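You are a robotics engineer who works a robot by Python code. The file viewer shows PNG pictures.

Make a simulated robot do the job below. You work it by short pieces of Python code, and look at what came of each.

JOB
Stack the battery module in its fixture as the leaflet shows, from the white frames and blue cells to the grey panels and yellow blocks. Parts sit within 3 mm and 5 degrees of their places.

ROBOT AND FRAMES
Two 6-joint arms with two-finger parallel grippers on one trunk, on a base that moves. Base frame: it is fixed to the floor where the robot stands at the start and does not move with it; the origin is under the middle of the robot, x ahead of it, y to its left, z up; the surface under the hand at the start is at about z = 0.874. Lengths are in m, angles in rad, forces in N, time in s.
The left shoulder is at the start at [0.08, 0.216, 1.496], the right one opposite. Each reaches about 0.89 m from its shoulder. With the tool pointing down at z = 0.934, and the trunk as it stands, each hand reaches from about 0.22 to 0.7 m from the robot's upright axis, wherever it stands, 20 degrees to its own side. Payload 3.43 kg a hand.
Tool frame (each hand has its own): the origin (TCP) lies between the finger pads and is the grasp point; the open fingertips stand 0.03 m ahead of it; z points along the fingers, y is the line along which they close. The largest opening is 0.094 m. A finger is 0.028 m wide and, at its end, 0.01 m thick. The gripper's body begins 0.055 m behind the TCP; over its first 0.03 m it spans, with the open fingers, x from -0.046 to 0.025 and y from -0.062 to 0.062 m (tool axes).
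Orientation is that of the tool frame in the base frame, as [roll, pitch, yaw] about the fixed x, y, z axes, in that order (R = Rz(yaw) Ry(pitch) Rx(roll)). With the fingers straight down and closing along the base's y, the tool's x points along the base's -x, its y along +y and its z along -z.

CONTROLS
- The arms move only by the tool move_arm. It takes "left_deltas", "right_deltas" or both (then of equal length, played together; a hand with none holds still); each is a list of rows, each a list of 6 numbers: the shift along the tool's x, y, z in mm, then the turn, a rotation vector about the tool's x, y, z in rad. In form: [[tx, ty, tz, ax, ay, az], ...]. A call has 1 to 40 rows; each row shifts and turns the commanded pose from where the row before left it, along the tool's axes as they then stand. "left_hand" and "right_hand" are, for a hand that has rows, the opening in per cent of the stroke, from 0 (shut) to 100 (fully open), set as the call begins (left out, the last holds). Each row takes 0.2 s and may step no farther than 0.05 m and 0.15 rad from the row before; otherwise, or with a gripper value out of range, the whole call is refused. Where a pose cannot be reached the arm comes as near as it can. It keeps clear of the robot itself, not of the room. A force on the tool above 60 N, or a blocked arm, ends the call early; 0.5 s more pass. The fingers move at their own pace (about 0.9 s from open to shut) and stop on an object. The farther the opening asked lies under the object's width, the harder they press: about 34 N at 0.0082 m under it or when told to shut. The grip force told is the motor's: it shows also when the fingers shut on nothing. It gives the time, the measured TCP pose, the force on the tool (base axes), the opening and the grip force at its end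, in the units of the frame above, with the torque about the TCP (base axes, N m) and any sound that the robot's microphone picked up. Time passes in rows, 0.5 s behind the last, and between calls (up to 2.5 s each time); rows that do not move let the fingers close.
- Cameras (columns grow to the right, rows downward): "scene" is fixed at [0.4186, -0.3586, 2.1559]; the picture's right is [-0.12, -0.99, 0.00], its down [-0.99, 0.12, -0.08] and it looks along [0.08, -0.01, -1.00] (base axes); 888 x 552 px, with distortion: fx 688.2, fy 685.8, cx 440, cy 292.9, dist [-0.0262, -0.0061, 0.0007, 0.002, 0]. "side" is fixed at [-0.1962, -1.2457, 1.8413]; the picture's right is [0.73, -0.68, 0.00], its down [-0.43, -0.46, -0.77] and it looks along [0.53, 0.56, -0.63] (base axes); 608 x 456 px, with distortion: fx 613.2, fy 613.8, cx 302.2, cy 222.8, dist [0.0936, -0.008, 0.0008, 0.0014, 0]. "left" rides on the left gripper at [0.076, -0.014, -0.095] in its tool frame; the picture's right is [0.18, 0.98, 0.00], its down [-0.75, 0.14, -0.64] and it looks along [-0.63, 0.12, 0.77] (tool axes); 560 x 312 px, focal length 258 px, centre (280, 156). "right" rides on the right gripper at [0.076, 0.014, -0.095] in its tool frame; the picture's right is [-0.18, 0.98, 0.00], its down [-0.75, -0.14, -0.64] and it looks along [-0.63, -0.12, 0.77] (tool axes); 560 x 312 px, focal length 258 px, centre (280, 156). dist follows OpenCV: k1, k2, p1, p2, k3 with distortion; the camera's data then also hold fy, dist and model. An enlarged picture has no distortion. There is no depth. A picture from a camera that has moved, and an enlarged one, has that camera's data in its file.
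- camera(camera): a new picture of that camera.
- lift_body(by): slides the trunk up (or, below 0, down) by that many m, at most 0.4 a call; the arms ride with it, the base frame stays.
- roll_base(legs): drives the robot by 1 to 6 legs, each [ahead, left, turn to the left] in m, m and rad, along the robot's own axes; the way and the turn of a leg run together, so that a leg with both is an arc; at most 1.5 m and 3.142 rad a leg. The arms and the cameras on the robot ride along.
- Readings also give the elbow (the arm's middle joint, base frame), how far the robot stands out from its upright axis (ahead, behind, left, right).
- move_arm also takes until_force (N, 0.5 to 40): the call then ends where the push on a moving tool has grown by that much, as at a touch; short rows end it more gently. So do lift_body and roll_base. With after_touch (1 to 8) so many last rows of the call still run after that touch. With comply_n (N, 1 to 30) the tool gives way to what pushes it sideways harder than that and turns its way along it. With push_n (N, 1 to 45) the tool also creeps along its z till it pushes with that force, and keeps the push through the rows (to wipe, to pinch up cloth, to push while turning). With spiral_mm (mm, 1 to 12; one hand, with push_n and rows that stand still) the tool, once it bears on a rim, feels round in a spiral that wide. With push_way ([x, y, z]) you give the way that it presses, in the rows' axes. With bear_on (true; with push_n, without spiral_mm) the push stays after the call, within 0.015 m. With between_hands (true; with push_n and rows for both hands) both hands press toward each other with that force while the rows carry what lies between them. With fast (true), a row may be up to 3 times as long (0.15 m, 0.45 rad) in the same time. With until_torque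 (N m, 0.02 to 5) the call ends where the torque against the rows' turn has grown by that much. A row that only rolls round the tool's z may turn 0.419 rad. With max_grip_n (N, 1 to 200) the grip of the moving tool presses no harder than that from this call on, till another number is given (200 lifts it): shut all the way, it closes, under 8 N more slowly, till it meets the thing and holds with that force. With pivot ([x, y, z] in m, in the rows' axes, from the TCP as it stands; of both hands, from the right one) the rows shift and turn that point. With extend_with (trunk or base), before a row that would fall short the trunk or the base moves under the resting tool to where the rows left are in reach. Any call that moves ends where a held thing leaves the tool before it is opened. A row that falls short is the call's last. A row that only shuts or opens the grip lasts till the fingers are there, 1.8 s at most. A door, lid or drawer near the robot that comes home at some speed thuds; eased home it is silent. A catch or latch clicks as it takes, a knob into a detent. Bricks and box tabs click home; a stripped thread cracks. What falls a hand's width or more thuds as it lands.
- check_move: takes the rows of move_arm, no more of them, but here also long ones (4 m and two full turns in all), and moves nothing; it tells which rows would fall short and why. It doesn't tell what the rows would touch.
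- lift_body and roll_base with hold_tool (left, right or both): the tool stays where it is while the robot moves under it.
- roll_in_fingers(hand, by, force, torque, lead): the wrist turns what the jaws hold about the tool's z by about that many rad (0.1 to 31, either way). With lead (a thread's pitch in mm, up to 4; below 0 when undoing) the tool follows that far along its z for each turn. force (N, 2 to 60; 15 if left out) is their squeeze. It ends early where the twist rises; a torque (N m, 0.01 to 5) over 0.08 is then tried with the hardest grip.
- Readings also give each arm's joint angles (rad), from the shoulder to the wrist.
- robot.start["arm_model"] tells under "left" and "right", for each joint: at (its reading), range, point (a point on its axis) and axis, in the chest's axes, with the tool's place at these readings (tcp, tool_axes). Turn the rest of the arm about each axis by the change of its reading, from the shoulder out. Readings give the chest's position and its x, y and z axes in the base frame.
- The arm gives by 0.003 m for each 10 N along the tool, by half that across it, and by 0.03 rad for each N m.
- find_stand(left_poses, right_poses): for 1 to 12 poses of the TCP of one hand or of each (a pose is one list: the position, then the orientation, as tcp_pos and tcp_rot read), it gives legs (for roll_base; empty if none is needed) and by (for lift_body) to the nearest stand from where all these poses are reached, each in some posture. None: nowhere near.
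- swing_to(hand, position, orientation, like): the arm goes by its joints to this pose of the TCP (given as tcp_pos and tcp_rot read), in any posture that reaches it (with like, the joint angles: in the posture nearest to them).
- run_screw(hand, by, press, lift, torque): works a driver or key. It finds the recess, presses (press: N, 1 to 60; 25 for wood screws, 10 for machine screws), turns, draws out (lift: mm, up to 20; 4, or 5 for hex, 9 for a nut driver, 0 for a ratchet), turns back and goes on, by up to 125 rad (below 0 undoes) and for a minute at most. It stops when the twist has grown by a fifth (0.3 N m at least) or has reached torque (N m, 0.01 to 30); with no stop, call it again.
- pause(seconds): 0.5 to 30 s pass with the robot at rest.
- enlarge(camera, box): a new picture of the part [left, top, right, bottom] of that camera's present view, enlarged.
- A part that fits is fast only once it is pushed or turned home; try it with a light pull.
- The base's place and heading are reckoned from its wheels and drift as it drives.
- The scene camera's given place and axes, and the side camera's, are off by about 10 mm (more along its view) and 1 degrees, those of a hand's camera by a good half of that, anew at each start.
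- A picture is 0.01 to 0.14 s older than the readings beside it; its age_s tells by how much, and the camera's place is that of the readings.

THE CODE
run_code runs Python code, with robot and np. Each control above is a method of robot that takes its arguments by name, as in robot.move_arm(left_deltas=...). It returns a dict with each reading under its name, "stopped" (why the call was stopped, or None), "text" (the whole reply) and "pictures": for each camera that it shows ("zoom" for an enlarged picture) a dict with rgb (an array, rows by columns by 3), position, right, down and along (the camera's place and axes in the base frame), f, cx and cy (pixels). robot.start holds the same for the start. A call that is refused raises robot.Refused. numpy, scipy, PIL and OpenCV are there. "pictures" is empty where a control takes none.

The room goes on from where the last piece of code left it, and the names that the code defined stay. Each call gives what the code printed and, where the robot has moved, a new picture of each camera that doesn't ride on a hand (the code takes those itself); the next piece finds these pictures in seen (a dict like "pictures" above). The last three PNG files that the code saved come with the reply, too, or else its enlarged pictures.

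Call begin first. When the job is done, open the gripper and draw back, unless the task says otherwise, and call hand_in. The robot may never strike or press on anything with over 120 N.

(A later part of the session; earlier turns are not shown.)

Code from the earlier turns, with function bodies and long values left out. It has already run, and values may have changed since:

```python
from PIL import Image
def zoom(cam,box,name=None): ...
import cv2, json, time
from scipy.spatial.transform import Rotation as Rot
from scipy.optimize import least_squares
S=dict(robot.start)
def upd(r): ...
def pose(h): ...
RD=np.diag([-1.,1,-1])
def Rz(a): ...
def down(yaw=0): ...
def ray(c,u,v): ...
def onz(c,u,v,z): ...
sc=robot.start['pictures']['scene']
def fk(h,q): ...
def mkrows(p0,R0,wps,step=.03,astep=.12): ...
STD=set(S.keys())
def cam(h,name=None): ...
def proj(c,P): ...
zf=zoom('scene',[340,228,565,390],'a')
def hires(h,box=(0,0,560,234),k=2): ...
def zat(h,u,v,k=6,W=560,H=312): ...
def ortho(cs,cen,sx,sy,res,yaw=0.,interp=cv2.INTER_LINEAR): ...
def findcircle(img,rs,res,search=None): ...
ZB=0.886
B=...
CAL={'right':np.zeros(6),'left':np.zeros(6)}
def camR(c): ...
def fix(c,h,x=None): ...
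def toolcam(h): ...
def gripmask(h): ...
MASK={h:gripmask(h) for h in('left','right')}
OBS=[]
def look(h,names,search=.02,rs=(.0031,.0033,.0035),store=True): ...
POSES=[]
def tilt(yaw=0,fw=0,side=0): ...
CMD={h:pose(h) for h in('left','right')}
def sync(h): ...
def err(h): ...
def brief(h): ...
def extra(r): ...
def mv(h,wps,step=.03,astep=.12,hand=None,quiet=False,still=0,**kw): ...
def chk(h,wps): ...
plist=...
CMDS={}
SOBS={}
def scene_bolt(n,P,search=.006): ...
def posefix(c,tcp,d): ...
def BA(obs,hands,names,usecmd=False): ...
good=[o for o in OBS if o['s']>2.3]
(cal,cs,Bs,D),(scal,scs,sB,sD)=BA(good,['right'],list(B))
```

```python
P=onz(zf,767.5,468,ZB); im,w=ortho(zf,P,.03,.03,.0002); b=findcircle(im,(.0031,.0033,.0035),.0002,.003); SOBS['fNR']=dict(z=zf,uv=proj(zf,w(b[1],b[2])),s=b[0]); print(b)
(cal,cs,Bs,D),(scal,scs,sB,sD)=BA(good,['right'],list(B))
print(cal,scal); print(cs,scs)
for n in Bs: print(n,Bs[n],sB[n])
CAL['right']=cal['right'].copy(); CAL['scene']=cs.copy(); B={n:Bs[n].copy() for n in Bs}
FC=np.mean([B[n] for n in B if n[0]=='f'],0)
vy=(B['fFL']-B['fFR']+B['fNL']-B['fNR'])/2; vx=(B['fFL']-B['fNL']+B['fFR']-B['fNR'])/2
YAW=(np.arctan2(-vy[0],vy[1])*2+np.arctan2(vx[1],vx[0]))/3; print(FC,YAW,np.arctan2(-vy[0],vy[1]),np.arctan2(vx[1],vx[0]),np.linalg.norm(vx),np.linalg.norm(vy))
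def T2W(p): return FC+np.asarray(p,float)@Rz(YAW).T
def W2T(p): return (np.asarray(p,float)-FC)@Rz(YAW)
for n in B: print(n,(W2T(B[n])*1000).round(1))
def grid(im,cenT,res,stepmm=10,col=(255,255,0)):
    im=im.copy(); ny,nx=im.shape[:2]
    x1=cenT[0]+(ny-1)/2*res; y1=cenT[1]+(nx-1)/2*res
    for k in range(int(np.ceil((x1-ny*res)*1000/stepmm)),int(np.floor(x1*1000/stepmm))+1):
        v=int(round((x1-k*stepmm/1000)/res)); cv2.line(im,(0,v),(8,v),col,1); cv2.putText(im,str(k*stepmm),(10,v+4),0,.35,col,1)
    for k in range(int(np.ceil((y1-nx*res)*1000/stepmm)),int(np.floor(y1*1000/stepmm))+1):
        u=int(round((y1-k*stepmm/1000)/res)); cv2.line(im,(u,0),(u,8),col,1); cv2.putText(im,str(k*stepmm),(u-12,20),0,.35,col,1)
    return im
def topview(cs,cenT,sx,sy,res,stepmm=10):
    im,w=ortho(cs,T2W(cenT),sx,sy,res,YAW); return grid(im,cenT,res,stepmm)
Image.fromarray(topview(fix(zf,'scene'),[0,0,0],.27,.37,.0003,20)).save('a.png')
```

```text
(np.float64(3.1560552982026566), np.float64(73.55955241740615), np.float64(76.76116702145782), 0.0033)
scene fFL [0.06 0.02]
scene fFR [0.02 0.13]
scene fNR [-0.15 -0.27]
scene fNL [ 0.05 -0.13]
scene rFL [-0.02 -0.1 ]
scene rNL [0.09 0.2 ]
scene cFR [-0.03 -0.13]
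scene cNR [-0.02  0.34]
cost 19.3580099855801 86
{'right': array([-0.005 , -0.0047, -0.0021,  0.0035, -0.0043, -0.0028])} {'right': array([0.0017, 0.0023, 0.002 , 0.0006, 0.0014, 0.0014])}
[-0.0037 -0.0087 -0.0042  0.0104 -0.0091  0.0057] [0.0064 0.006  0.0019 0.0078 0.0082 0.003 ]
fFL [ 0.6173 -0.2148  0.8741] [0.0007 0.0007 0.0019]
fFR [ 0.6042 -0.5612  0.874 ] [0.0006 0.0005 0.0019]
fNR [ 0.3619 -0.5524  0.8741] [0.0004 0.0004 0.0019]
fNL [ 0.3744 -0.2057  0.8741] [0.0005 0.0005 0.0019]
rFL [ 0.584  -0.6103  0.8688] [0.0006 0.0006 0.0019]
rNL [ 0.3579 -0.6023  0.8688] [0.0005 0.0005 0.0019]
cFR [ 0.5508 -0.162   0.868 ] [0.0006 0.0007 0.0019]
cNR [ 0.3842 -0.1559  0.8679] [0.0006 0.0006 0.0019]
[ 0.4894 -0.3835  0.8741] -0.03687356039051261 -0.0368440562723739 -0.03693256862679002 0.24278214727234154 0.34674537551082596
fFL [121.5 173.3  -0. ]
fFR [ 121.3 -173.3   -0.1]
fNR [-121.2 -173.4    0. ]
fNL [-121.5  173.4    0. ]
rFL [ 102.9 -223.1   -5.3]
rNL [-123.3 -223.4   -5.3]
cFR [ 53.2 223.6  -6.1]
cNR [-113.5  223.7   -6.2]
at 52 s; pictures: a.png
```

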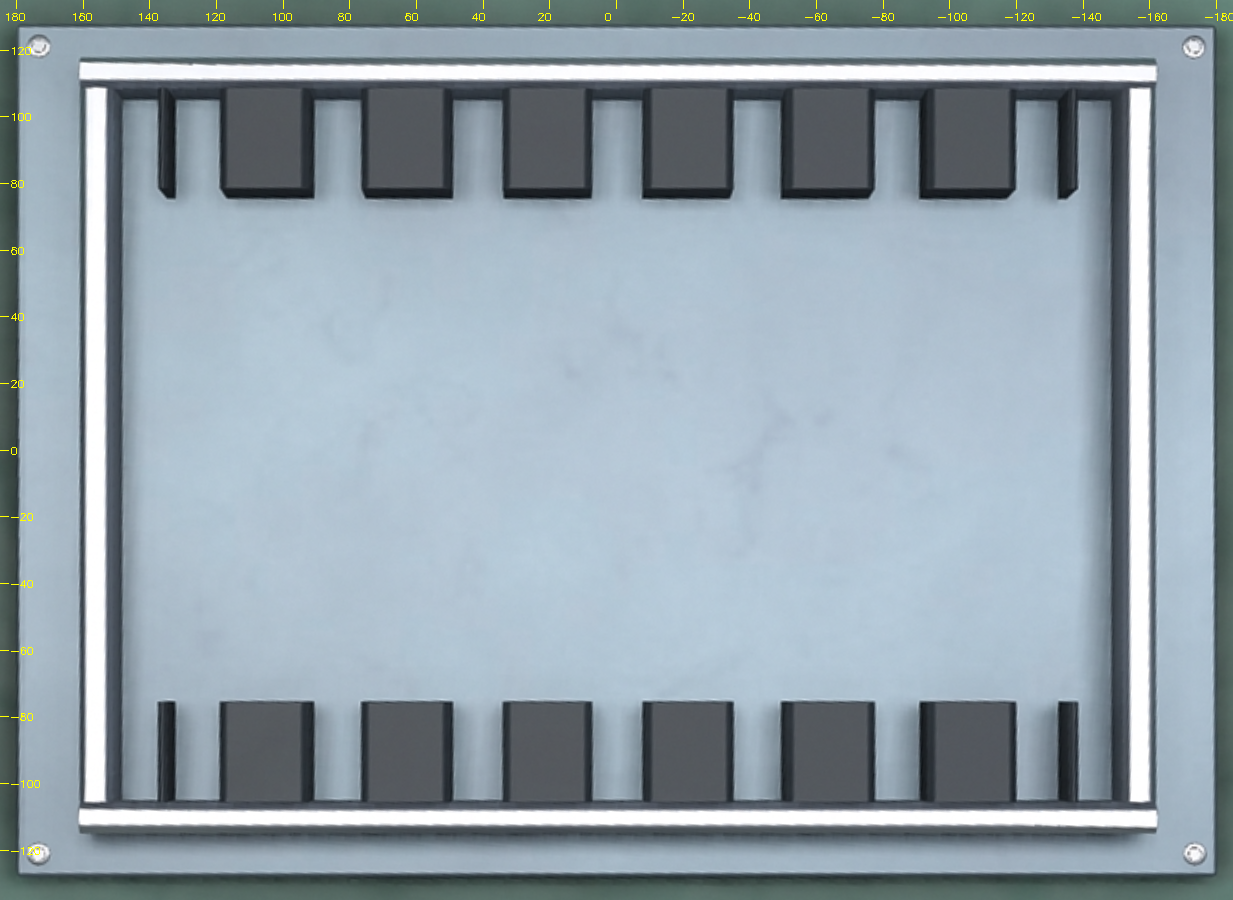

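```python
def big(h,box=(0,0,560,234),k=2,flip=True):
    T=hires(h,box,k); f=T[0]['f']; kk=f/257.8
    W=int(round((box[2]-box[0])*kk)); H=int(round((box[3]-box[1])*kk))
    c=dict(T[0]); c['cx']=(280-box[0])*kk; c['cy']=(156-box[1])*kk
    out=np.zeros((H,W,3),np.uint8)
    for t in T:
        s=t['f']/f
        M=np.array([[s,0,t['cx']-.5-s*(c['cx']-.5)],[0,s,t['cy']-.5-s*(c['cy']-.5)]])
        im=cv2.warpAffine(t['rgb'],M,(W,H),flags=cv2.INTER_LINEAR|cv2.WARP_INVERSE_MAP,borderMode=cv2.BORDER_REPLICATE)
        ok=cv2.warpAffine(np.ones(t['rgb'].shape[:2],np.uint8),M,(W,H),flags=cv2.INTER_NEAREST|cv2.WARP_INVERSE_MAP)>0
        out[ok]=im[ok]
    c['rgb']=out; c=fix(c,h)
    if flip:
        c.update(rgb=out[::-1,::-1].copy(),right=-c['right'],down=-c['down'],cx=W-c['cx'],cy=H-c['cy'])
    c['tcp']=pose(h); c['cmd']=CMD[h]
    return c
def gam(im,g=.7): return (255*(im/255.)**g).astype(np.uint8)
def save(im,n='a'): Image.fromarray(im).save(n+'.png')
def draw(c,segs,im=None,col=(255,0,0),T=True):
    im=(c['rgb'] if im is None else im).copy()
    for a,b in segs:
        A,Bb=(T2W(np.array(a)/1000),T2W(np.array(b)/1000)) if T else (a,b)
        if (A-c['position'])@c['along']<.01 or (Bb-c['position'])@c['along']<.01: continue
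        p,q=proj(c,A)-.5,proj(c,Bb)-.5
        cv2.line(im,tuple(int(v) for v in (p*16).round()),tuple(int(v) for v in (q*16).round()),col,1,cv2.LINE_AA,4)
    return im
def boxsegs(x,y,z):
    s=[]
    for a in y:
        for b in z: s.append(((x[0],a,b),(x[1],a,b)))
    for a in x:
        for b in z: s.append(((a,y[0],b),(a,y[1],b)))
    for a in x:
        for b in y: s.append(((a,b,z[0]),(a,b,z[1])))
    return s
def onT(c,u,v,ax,val):
    o,d=ray(c,u,v); o=W2T(o); d=d@Rz(YAW); return (o+d*(val/1000-o[ax])/d[ax])*1000
def tri(*a):
    A=np.zeros((3,3)); b=np.zeros(3); L=[]
    for c,u,v in a:
        o,d=ray(c,u,v); M=np.eye(3)-np.outer(d,d); A+=M; b+=M@o; L.append((M,o))
    P=np.linalg.solve(A,b); return (W2T(P)*1000).round(2),[round(float(np.linalg.norm(M@(P-o)))*1000,2) for M,o in L]
def TP(x,y,z): return T2W(np.array([x,y,z])/1000)
# re-centre the commanded pose on the mean of the readings
CMD['right']=(CMD['right'][0]+np.array([.0009,.0005,.0012]),Rot.from_rotvec([.001,.005,-.0005]).as_matrix()@CMD['right'][1])
mv('right',(TP(-10,-110,125),tilt(YAW-1.5708)),still=3)
v1=big('right'); save(v1['rgb'],'a')
mv('right',(TP(-150,-235,125),tilt(YAW)),still=3)
v2=big('right'); save(v2['rgb'],'b')
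zfr=fix(zoom('scene',[545,220,745,380]),'scene')
```

```text
r t 54.0 p [ 0.4775 -0.4934  0.9989] rv [ 0.001  0.002 -1.609] meas-cmd [ 2.1 -0.3 -0.2] [ 2.  1. -1.] F [0.1, 0.0, -0.31] gap 0.0939 gF 0.1 
r t 57.5 p [ 0.3326 -0.6116  0.9996] rv [ 0.003 -0.001 -0.036] meas-cmd [1.7 1.2 0.5] [ 3. -1.  1.] F [0.04, -0.1, 0.23] gap 0.0939 gF 0.0
at 58 s; pictures: scene, side, a.png, b.png
```

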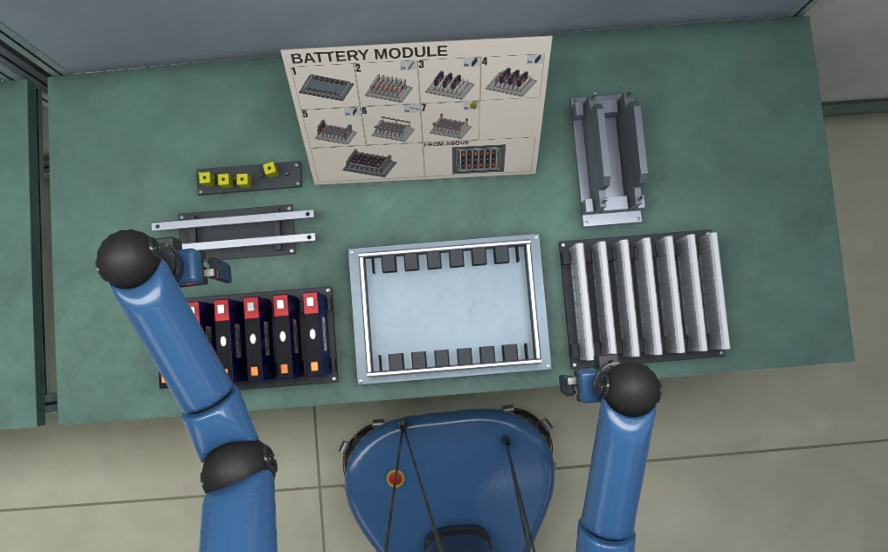

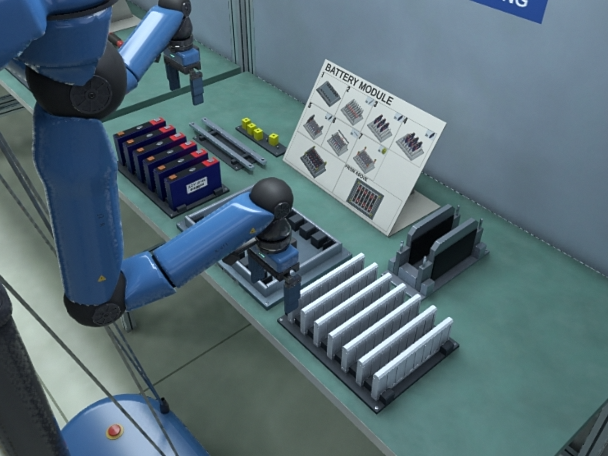

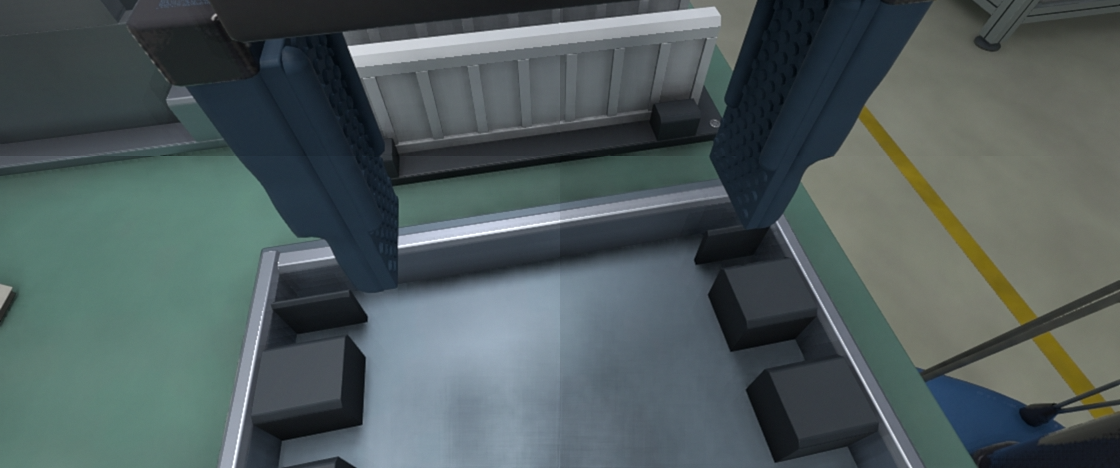

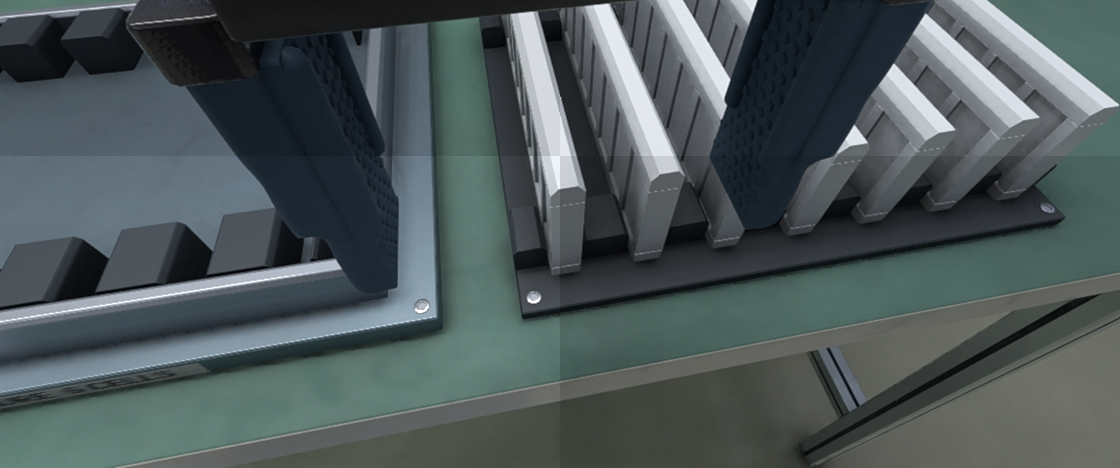

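```python
print(onT(v2,553,275,2,-6),onT(v2,579,272,2,-6),onT(v2,636,261,2,-6),onT(v2,660,258,2,-6), onT(v2,533.5,297.5,2,-5.5),onT(v2,421.5,306.5,2,0))
def plane(c,o,eu,ev,nu,nv,res,ticks=10):
    """rectified view; o = T mm of top-left, eu/ev unit axes (T) of right/down; res mm/px"""
    o=np.array(o,float); eu=np.array(eu,float); ev=np.array(ev,float)
    U,V=np.meshgrid(np.arange(int(nu/res)),np.arange(int(nv/res)))
    P=T2W((o+U[...,None]*res*eu+V[...,None]*res*ev)/1000)
    out=np.zeros(U.shape+(3,),np.uint8)
    for cc in ([c] if isinstance(c,dict) else c):
        q=(proj(cc,P)-.5).astype(np.float32); H,W=cc['rgb'].shape[:2]
        ok=(q[...,0]>=-.5)&(q[...,0]<=W-.5)&(q[...,1]>=-.5)&(q[...,1]<=H-.5)&((P-cc['position'])@cc['along']>0)
        im=cv2.remap(cc['rgb'],q[...,0],q[...,1],cv2.INTER_CUBIC,borderMode=cv2.BORDER_REPLICATE); out[ok]=im[ok]
    if ticks:
        col=(255,255,0)
        for e,n,hor in((eu,nu,1),(ev,nv,0)):
            ax=int(np.abs(e).argmax()); a=o[ax]; b=a+e[ax]*n
            for k in range(int(np.ceil(min(a,b)/ticks)),int(np.floor(max(a,b)/ticks))+1):
                t=int(round((k*ticks-a)/e[ax]/res))
                if hor: cv2.line(out,(t,0),(t,8),col,1); cv2.putText(out,str(k*ticks),(t-12,20),0,.35,col,1)
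                else: cv2.line(out,(0,t),(8,t),col,1); cv2.putText(out,str(k*ticks),(10,t+4),0,.35,col,1)
    return out
xn=onT(v2,566,273.5,2,-6)[0]
save(plane(v2,[xn,-210,85],[0,-1,0],[0,0,-1],310,100,.25),'a')
save(plane(fix(zfr,None,np.zeros(6)),[110,-210,60],[0,-1,0],[-1,0,0],310,240,.3),'b')
```

```text
[-112.9603 -233.8684   -6.    ] [-113.7007 -246.4618   -6.    ] [-113.0262 -275.125    -6.    ] [-113.6014 -287.1886   -6.    ] [-122.8198 -222.9054   -5.5   ] [-120.4073 -172.8284    0.    ]
at 58 s; pictures: a.png, b.png
```

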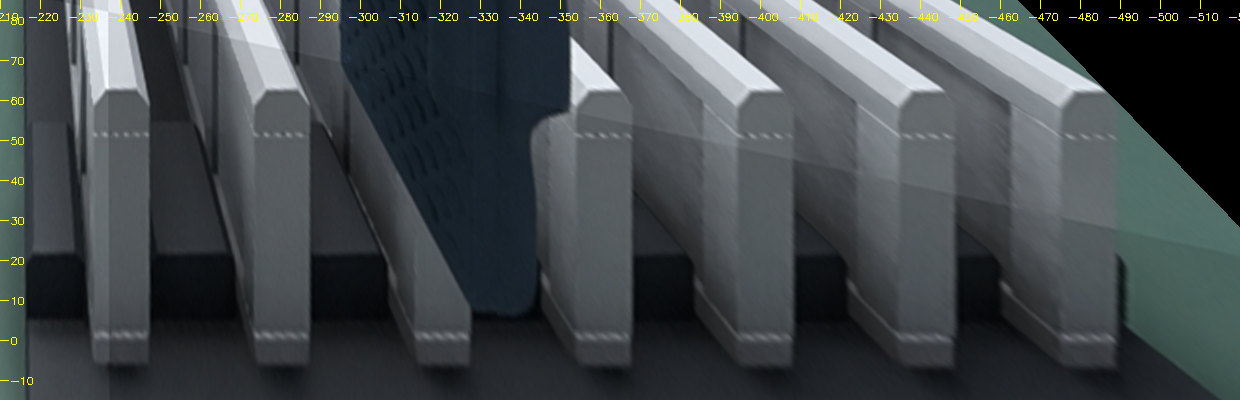

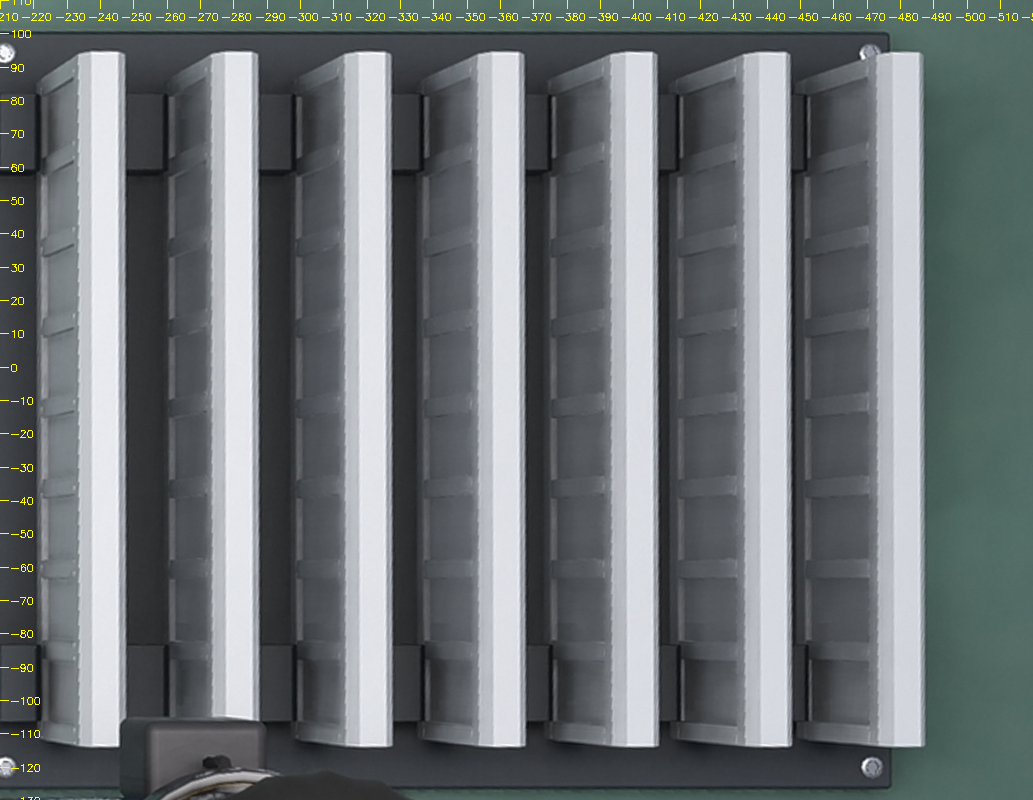

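```python
def toolframe(c,h='right'):
    """camera re-expressed so that T-mm helpers read tool coordinates"""
    p,R=c['tcp']; M=Rz(YAW)@R.T; d=dict(c)
    d.update(position=FC+M@(c['position']-p),right=M@c['right'],down=M@c['down'],along=M@c['along']); return d
for v in (v1,v2):
    t=toolframe(v); print(W2T(t['position'])*1000, t['right']@Rz(YAW), t['along']@Rz(YAW))
v3=big('right',(93.33,52,466.67,260),3)
t=toolframe(v3); print(W2T(t['position'])*1000)
save(gam(plane(t,[12,90,-60],[0,-1,0],[0,0,1],180,100,.16),.5),'a')
save(gam(np.hstack([plane(t,[-30,47,-60],[1,0,0],[0,0,1],60,100,.16),plane(t,[-30,-47,-60],[1,0,0],[0,0,1],60,100,.16)]),.5),'b')
```

```text
[ 81.8336  20.2704 -94.9558] [ 0.1877 -0.9822 -0.0062] [-0.6349 -0.1261  0.7622]
[ 79.1601  19.1211 -94.2511] [ 0.1865 -0.9824 -0.0061] [-0.6332 -0.1249  0.7638]
[ 79.1601  19.1211 -94.2511]
at 58 s; pictures: a.png, b.png
```

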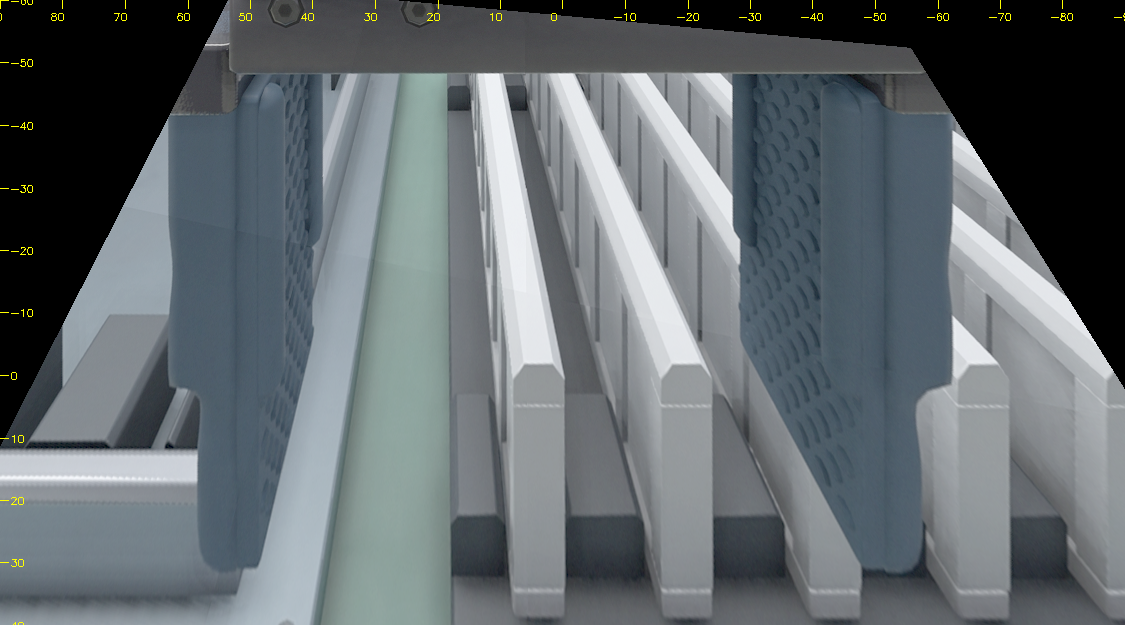

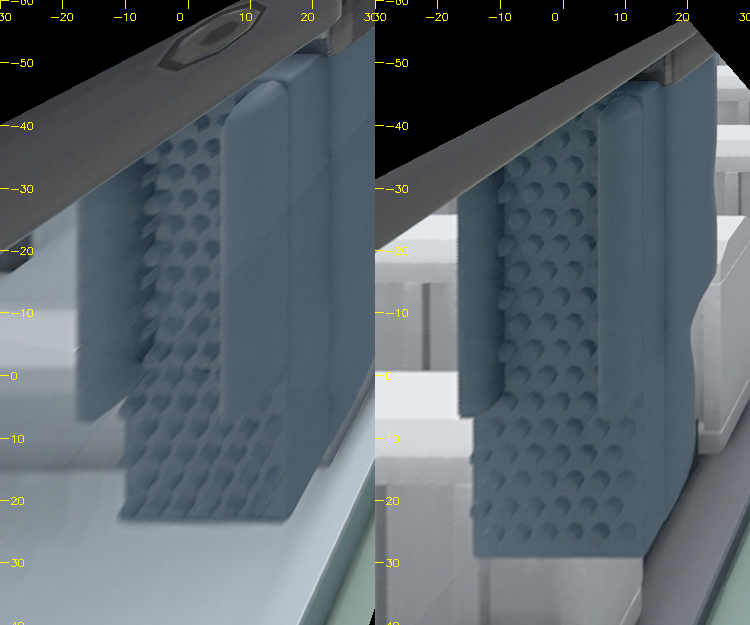

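```python
upd(robot.pause(seconds=1))
MOUNT={}
for h in('right','left'):
    c=cam(h); p,R=pose(h); print(h,R.T@(c['position']-p)*1000,R.T@c['right'],R.T@c['down'],R.T@c['along'])
    U,_,Vt=np.linalg.svd(R.T@camR(c)); MOUNT[h]=(R.T@(c['position']-p),U@Vt)
def atpose(c,h,p,R,x=None):
    mp,mR=MOUNT[h]; Rc=R@mR; d=dict(c); d.update(position=p+R@mp,right=Rc[:,0],down=Rc[:,1],along=Rc[:,2]); return fix(d,h,x)
ob2=[o for o in good if o['pose'] in CMDS]
def res2(x):
    r=[]
    for o in ob2:
        p,R=CMDS[o['pose']]
        c=atpose(o['z'],'right',p+x[6:9],Rot.from_rotvec(x[9:12]).as_matrix()@R@Rot.from_rotvec(x[12:15]).as_matrix(),x[:6])
        r+=list((proj(c,B[o['n']])-o['uv'])/c['f']*np.linalg.norm(B[o['n']]-c['position'])*1000)
    return np.array(r+list((x[:6]-CAL['right'])/.002*.4)+list(x[12:15]/.0001))
s=least_squares(res2,np.r_[CAL['right'],np.zeros(9)],x_scale=.001); print(s.x*1000, np.std(s.fun[:2*len(ob2)]))
for o,e in zip(ob2,s.fun[:2*len(ob2)].reshape(-1,2)): print(o['pose'],o['n'],e.round(2))
```

```text
right [ 74.7738  14.796  -94.7514] [-0.1863  0.9826  0.0004] [-0.7538 -0.1427 -0.6414] [-0.63   -0.1196  0.7672]
left [ 78.2914 -14.5396 -93.2086] [0.1859 0.9826 0.0015] [-0.7529  0.1434 -0.6422] [-0.6312  0.1182  0.7665]
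[-1.5143 -4.1384  2.6412  1.7975 -3.1064 -4.7297  1.8983  2.5647  0.3382 -3.8693  1.5019  9.3683 -0.0017  0.0012  0.0013] 0.7491726250661286
9 fFR [-0.17  0.63]
9 rFL [0.15 0.43]
11 fFL [-1.1  -0.32]
11 cFR [-1.38 -0.08]
12 cFR [-0.89 -0.69]
12 cNR [-1.69  0.11]
13 fNL [-0.27  0.38]
13 cNR [-0.61  0.74]
14 cFR [ 1.73 -0.42]
14 cNR [1.08 0.24]
15 fNL [ 0.49 -0.33]
15 cFR [-0.57  0.23]
16 fNL [ 0.21 -0.57]
16 cNR [0.41 0.12]
17 fNL [ 1.32 -0.13]
17 cNR [1.7  0.51]
18 fFR [-1.16  0.11]
18 fNR [-0.58  0.13]
18 rNL [-0.37  0.07]
19 rFL [-0.36 -0.7 ]
19 rNL [ 1.15 -0.27]
at 59 s; pictures: scene, side
```

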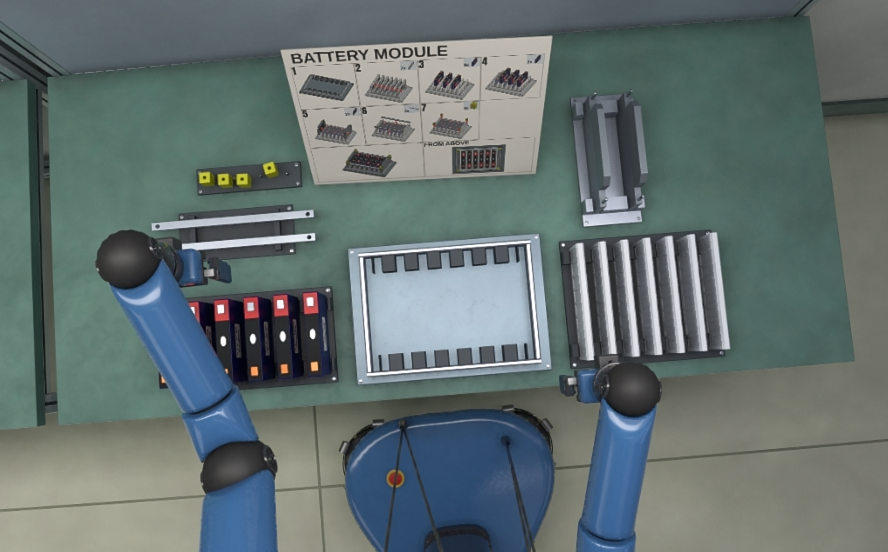

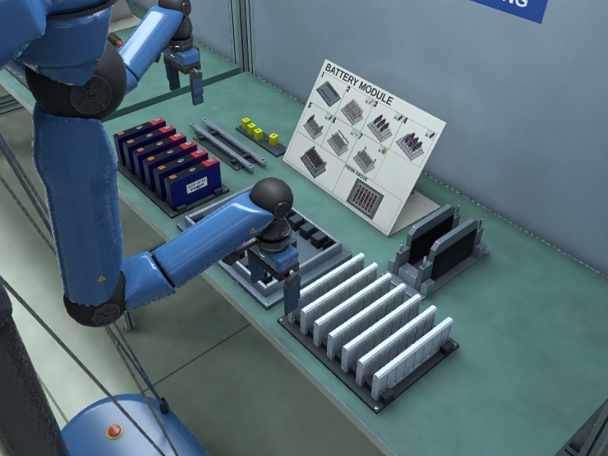

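```python
ms=[];rs=[]
for P_ in POSES:
    p=np.array(P_['S']['right_tcp_pos']); R=Rot.from_euler('xyz',P_['S']['right_tcp_rot']).as_matrix(); c=P_['c']
    ms.append(R.T@(c['position']-p)); rs.append(Rot.from_matrix(R.T@camR(c)))
ms=np.array(ms); Rm=Rot.concatenate(rs).mean(); print(ms.mean(0)*1000,ms.std(0)*1000,Rm.as_matrix().T, (Rot.concatenate(rs)*Rm.inv()).as_rotvec().std(0))
names=list(B)
def res3(x,show=False):
    r=[]; Bs={n:x[12+3*i:15+3*i] for i,n in enumerate(names)}
    for o in good:
        c=fix(o['z'],'right',x[:6]); e=(proj(c,Bs[o['n']])-o['uv'])/c['f']*np.linalg.norm(Bs[o['n']]-c['position'])*1000; r+=list(e)
        if show: print(o['pose'],o['n'],e.round(2),end='; ')
    for n in names:
        c=fix(SOBS[n]['z'],None,x[6:12]); r+=list((proj(c,Bs[n])-SOBS[n]['uv'])/c['f']*1270)
    for g in 'frc':
        zs=np.array([Bs[n][2] for n in names if n[0]==g]); r+=list((zs-zs.mean())*2000)
    return np.array(r+list(x[:3]/.012*.3)+list(x[3:6]/.006*.3)+list(x[6:12]/.015*.3))
s=least_squares(res3,np.concatenate([CAL['right'],CAL['scene']]+[B[n] for n in names]),x_scale=.001); res3(s.x,True); print(); print(s.x[:12]*1000,np.std(s.fun[:2*len(good)])); print(s.x[12:].reshape(-1,3)-np.array([B[n] for n in names]))
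for p in CMDS:
    c=POSES[p]['c']; R=camR(c)@Rm.as_matrix().T; q=c['position']-R@ms.mean(0)
    print(p,((q-CMDS[p][0])*1000).round(1),(Rot.from_matrix(R@CMDS[p][1].T).as_rotvec()*1000).round(1))
```

```text
[ 75.5289  14.513  -94.9589] [1.1439 1.2785 0.7794] [[-0.184   0.9829 -0.0001]
 [-0.7538 -0.1412 -0.6417]
 [-0.6308 -0.118   0.7669]] [0.0013 0.001  0.0012]
0 fNR [-0.13  0.2 ]; 0 fNL [-0.88  0.68]; 0 rNL [-0.03 -0.04]; 0 cFR [-0.68 -0.18]; 1 fNR [-1.06  0.07]; 1 rNL [-0.79  0.4 ]; 2 fNR [0.12 0.3 ]; 2 rNL [0.29 0.55]; 3 fFR [ 1.26 -0.22]; 3 fNR [ 0.85 -0.37]; 3 rNL [ 1.03 -0.57]; 4 fNR [-0.13 -0.72]; 4 rNL [-0.23 -1.28]; 5 fFR [-0.15  0.08]; 5 rFL [ 0.15 -0.1 ]; 5 rNL [0.69 0.6 ]; 6 fFR [-0.32 -0.44]; 6 rFL [-0.49 -0.55]; 7 fFR [-0.64  0.24]; 7 rFL [-0.82 -0.24]; 8 fFR [-0.66  0.12]; 8 rFL [-0.2  -0.46]; 9 fFR [-0.74  0.68]; 9 rFL [-0.76  0.36]; 11 fFL [ 0.16 -0.04]; 11 cFR [ 0.7  -0.27]; 12 cFR [0.21 0.45]; 12 cNR [-0.06 -0.04]; 13 fNL [0.22 1.21]; 13 cNR [-0.05  0.79]; 14 cFR [ 0.44 -0.46]; 14 cNR [ 0.48 -0.72]; 15 fNL [-0.36 -0.34]; 15 cFR [-0.43  0.48]; 16 fNL [-0.43 -1.37]; 16 cNR [-0.24 -0.82]; 17 fNL [1.   0.21]; 17 cNR [0.4  0.86]; 18 fFR [0.76 0.66]; 18 fNR [0.06 0.11]; 18 rNL [ 0.27 -0.03]; 19 rFL [ 0.57 -0.57]; 19 rNL [0.44 0.62]; 
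[ -3.6933  -4.3824  -1.616    3.2759  -4.0035  -2.8308  -7.3515 -12.5865  -3.5491  15.5427 -13.692    5.3839] 0.5658477194917778
[[ 0.0001 -0.0003  0.    ]
 [-0.0002 -0.0001 -0.    ]
 [-0.0002 -0.0004  0.0001]
 [-0.0001  0.      0.0001]
 [-0.0005  0.0003  0.0002]
 [-0.0004 -0.0001  0.0002]
 [ 0.0002  0.0004 -0.    ]
 [ 0.0001 -0.0001 -0.0001]]
9 [2.7 1.2 0.2] [2.  5.9 1.1]
10 [ 2.3 -0.1  1.1] [ 0.5  3.9 -3.3]
11 [1.7 0.1 1.4] [-0.1  5.6  1.1]
12 [3.  0.1 0.7] [ 1.9  2.5 -3.8]
13 [ 2.9 -1.2  2.8] [ 2.5  3.6 -3.7]
14 [3.  2.  1.2] [1.4 7.1 3.9]
15 [1.7 1.2 1.7] [ 3.1  6.5 -0.4]
16 [2.  1.7 1.5] [ 1.1  2.9 -1.1]
17 [0.2 0.6 2.3] [4.3 8.2 0.6]
18 [1.7 0.2 0.6] [-2.8  4.2  2. ]
19 [3.2 2.7 0.8] [-2.9  6.8 -0.1]
at 59 s; pictures: none, as the robot has not moved
```

```python
MOUNT['right']=(np.array([.0757,.0142,-.095]),Rm.as_matrix())
Mx=np.diag([1,-1,1.]); MOUNT['left']=(Mx@MOUNT['right'][0],Mx@Rm.as_matrix()@np.diag([-1,1,1.]))
NAV={'left':1,'right':4}
def blend(h,p=None,R=None):
    if p is None: p,R=pose(h)
    NAV[h]=min(NAV[h]+1,6); g=1/NAV[h]; p0,R0=CMD[h]
    CMD[h]=(p0+g*(p-p0),Rot.from_rotvec(g*Rot.from_matrix(R@R0.T).as_rotvec()).as_matrix()@R0)
def sync(h): CMD[h]=pose(h); NAV[h]=1
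def campose(c,h):
    mp,mR=MOUNT[h]; U,_,Vt=np.linalg.svd(camR(c)); R=U@Vt@mR.T; return c['position']-R@mp,R
def brief(h):
    p,R=pose(h); e=Rot.from_matrix(Rz(-YAW)@R@RD.T).as_rotvec(); d,a=err(h)
    print(h[0],'t',S['t'],'T',(W2T(p)*1000).round(1),'rv',e.round(3),'m-c',d.round(1),a.round(0),'F',S.get(h+'_mean force') if S.get('_mean') else S[h+'_force'],'M',S[h+'_wrist_torque'],'gap',S[h+'_finger_gap'],'gF',S[h+'_finger_force'],('STOP '+str(S['stopped'])) if S['stopped'] else '')
def go(h,wps,free=True,**kw):
    r=mv(h,wps,**kw)
    if free and not r['bad']: blend(h)
    return r
def pct(mm): return float(np.clip(mm/94*100,0,100))
def D0(yaw=0,fw=0): return tilt(YAW+yaw,fw)
FRY=[-240.3-40.03*i for i in range(7)]; FRX=-9.7
SLOT=[124.8-41.6*i for i in range(7)]
go('right',[(TP(-150,-240,125),D0()),(TP(FRX,FRY[0],125),D0())],hand=pct(27),still=2)
go('right',(TP(FRX,FRY[0],100),D0()),still=3)
v=big('right',(140,0,420,234),4)
segs=boxsegs((-113.7,94.3),(FRY[0]-7,FRY[0]+7),(-6,59))+boxsegs((-113.7,94.3),(FRY[1]-7,FRY[1]+7),(-6,59))
save(draw(v,segs),'a')
print(tri((v1,271,252),(fix(zf,'scene'),707,47)), tri((v1,350,292),(fix(zf,'scene'),665,112)))
```

```text
r t 60.5 T [  -9.3 -239.   127.5] rv [ 0.002 -0.001  0.001] m-c [0.4 1.3 2.5] [ 2. -1.  1.] F [-0.14, 0.04, 0.14] M [-0.05, -0.03, -0.02] gap 0.0267 gF 0.1 
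r t 61.3 T [  -8.4 -239.4  100. ] rv [ 0.002 -0.001  0.001] m-c [1.3 0.8 0. ] [ 2. -1.  1.] F [0.39, -0.18, -0.06] M [0.02, 0.01, -0.02] gap 0.0267 gF 0.2 
(array([ 108.68, -157.41,   29.38]), [0.34, 0.34]) (array([  74.79, -131.6 ,   31.54]), [0.02, 0.02])
at 61 s; pictures: scene, side, a.png
```

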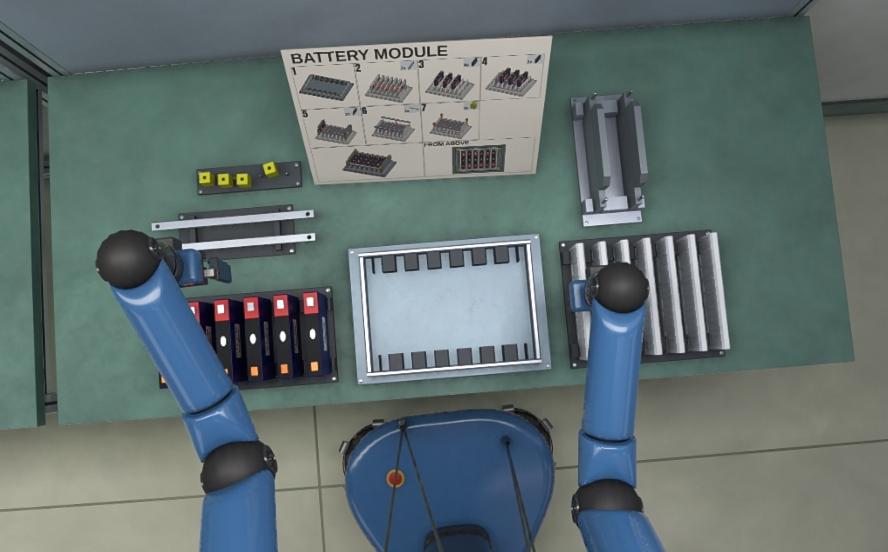

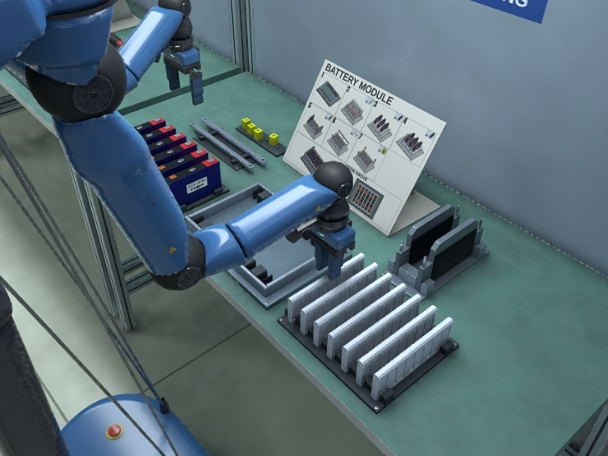

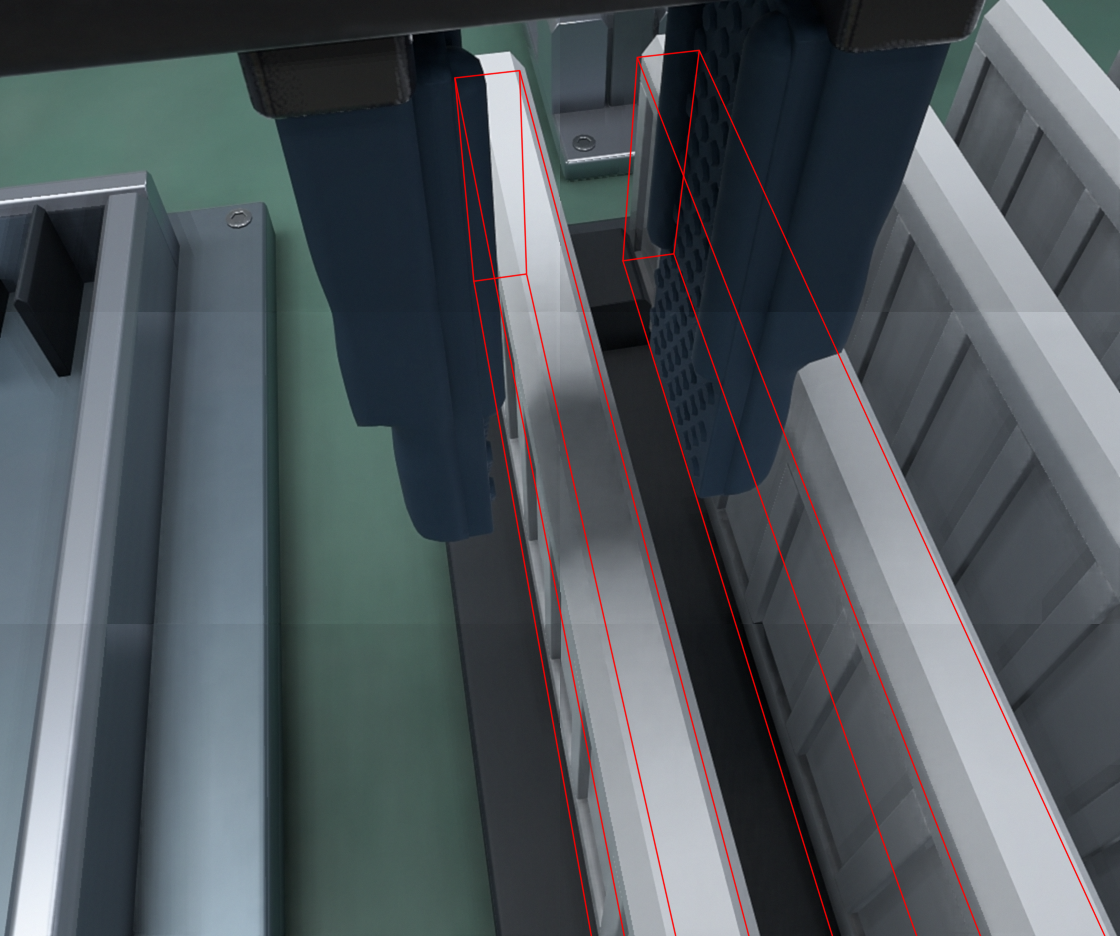

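```python
def grip(h,mm,n=3,**kw):
    r=upd(robot.move_arm(**{h+'_deltas':[[0]*6]*n,h+'_hand':pct(mm)},**kw)); extra(r); brief(h); return r
r=go('right',(TP(FRX,FRY[0]-.3,55),D0()),step=.005,until_force=6)
if not r['bad']:
    grip('right',0,4,max_grip_n=25)
    r=go('right',(TP(FRX,FRY[0]-.3,80),D0()),step=.005,free=False,still=2)
    r=go('right',(TP(FRX,FRY[0]-.3,115),D0()),step=.02,still=3)
    v=big('right',(140,0,420,234),3); save(v['rgb'],'a')
```

```text
r t 63.9 T [  -8.  -239.6   55.4] rv [0.002 0.001 0.001] m-c [1.7 0.9 0.4] [2. 1. 1.] F [0.2, 0.4, 0.0] M [0.02, -0.01, 0.01] gap 0.0267 gF 0.0 
r t 65.6 T [  -8.8 -239.5   54.6] rv [0.002 0.001 0.001] m-c [ 0.6  1.  -0.5] [1. 1. 1.] F [-0.24, -0.13, 0.35] M [0.0, -0.02, 0.0] gap 0.0179 gF 20.3 
r t 67.7 T [ -10.2 -240.7   79.4] rv [0.002 0.001 0.001] m-c [-0.5 -0.1 -0.6] [2. 1. 1.] F [0.11, -0.12, -1.81] M [-0.01, 0.03, 0.02] gap 0.0179 gF 19.4 
r t 69.1 T [ -11.7 -240.6  116.3] rv [0.002 0.001 0.001] m-c [-2.   0.1  1.3] [2. 1. 1.] F [-0.22, -0.12, -1.73] M [-0.01, 0.03, -0.01] gap 0.0179 gF 19.7
at 69 s; pictures: scene, side, a.png
```

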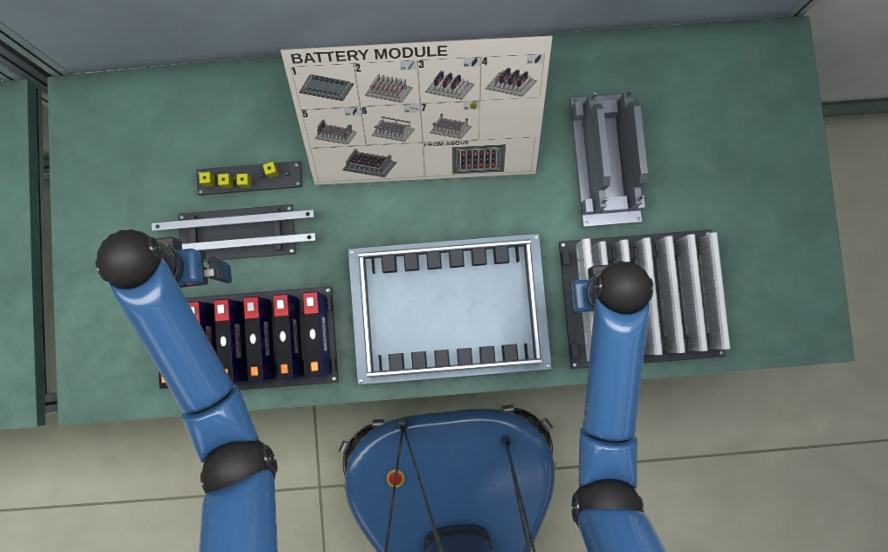

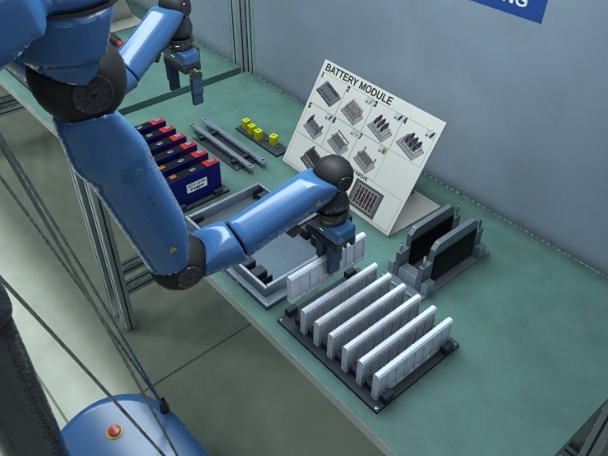

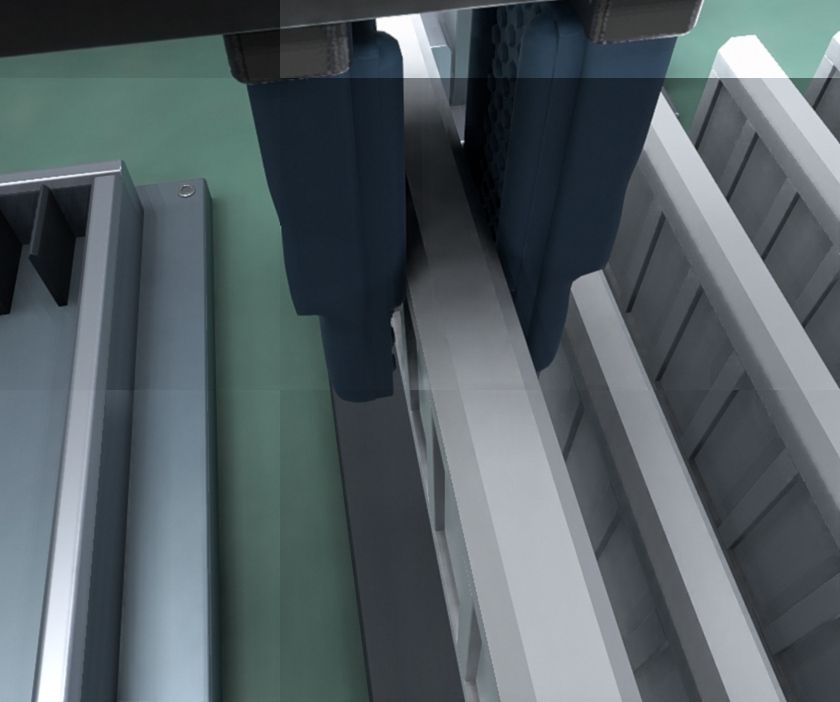

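```python
go('right',[(TP(0,SLOT[0],115),D0())],step=.03,still=2)
go('right',[(TP(0,SLOT[0],98),D0())],step=.01,still=3)
def fixsegs(ys):
    s=[]
    for y in ys:
        for d in(-7.5,7.5):
            s+= [((75.3,y+d,0),(105.3,y+d,0)),((75.3,y+d,0),(75.3,y+d,28)),((75.3,y+d,28),(105.3,y+d,28))]
    return s
v=big('right',(186.67,26,373.33,234),6)
p=W2T(campose(cam('right'),'right')[0])*1000; print(p)
im=draw(v,fixsegs([SLOT[0],SLOT[1]])); im=draw(v,boxsegs((p[0]-104,p[0]+104),(p[1]-7,p[1]+7),(p[2]-61,p[2]+4)),im,(0,255,0)); save(gam(im),'a')
zs=fix(zoom('scene',[335,230,455,305]),'scene'); save(zs['rgb'],'b')
zoom('side',[160,150,290,260],'c')
```

```text
r t 72.5 T [  0.7 126.2 115.4] rv [0.004 0.001 0.001] m-c [0.8 1.4 0.4] [4. 1. 1.] F [-0.07, 0.5, -2.03] M [0.0, 0.01, -0.02] gap 0.0179 gF 19.5 
r t 73.5 T [  0.3 125.3  96.3] rv [0.002 0.001 0.001] m-c [ 0.3  0.5 -1.7] [2. 1. 1.] F [0.15, 0.13, -2.06] M [-0.01, 0.01, 0.02] gap 0.0179 gF 19.3 
[  1.7946 125.4257  96.7223]
at 74 s; pictures: scene, side, a.png, b.png, c.png
```

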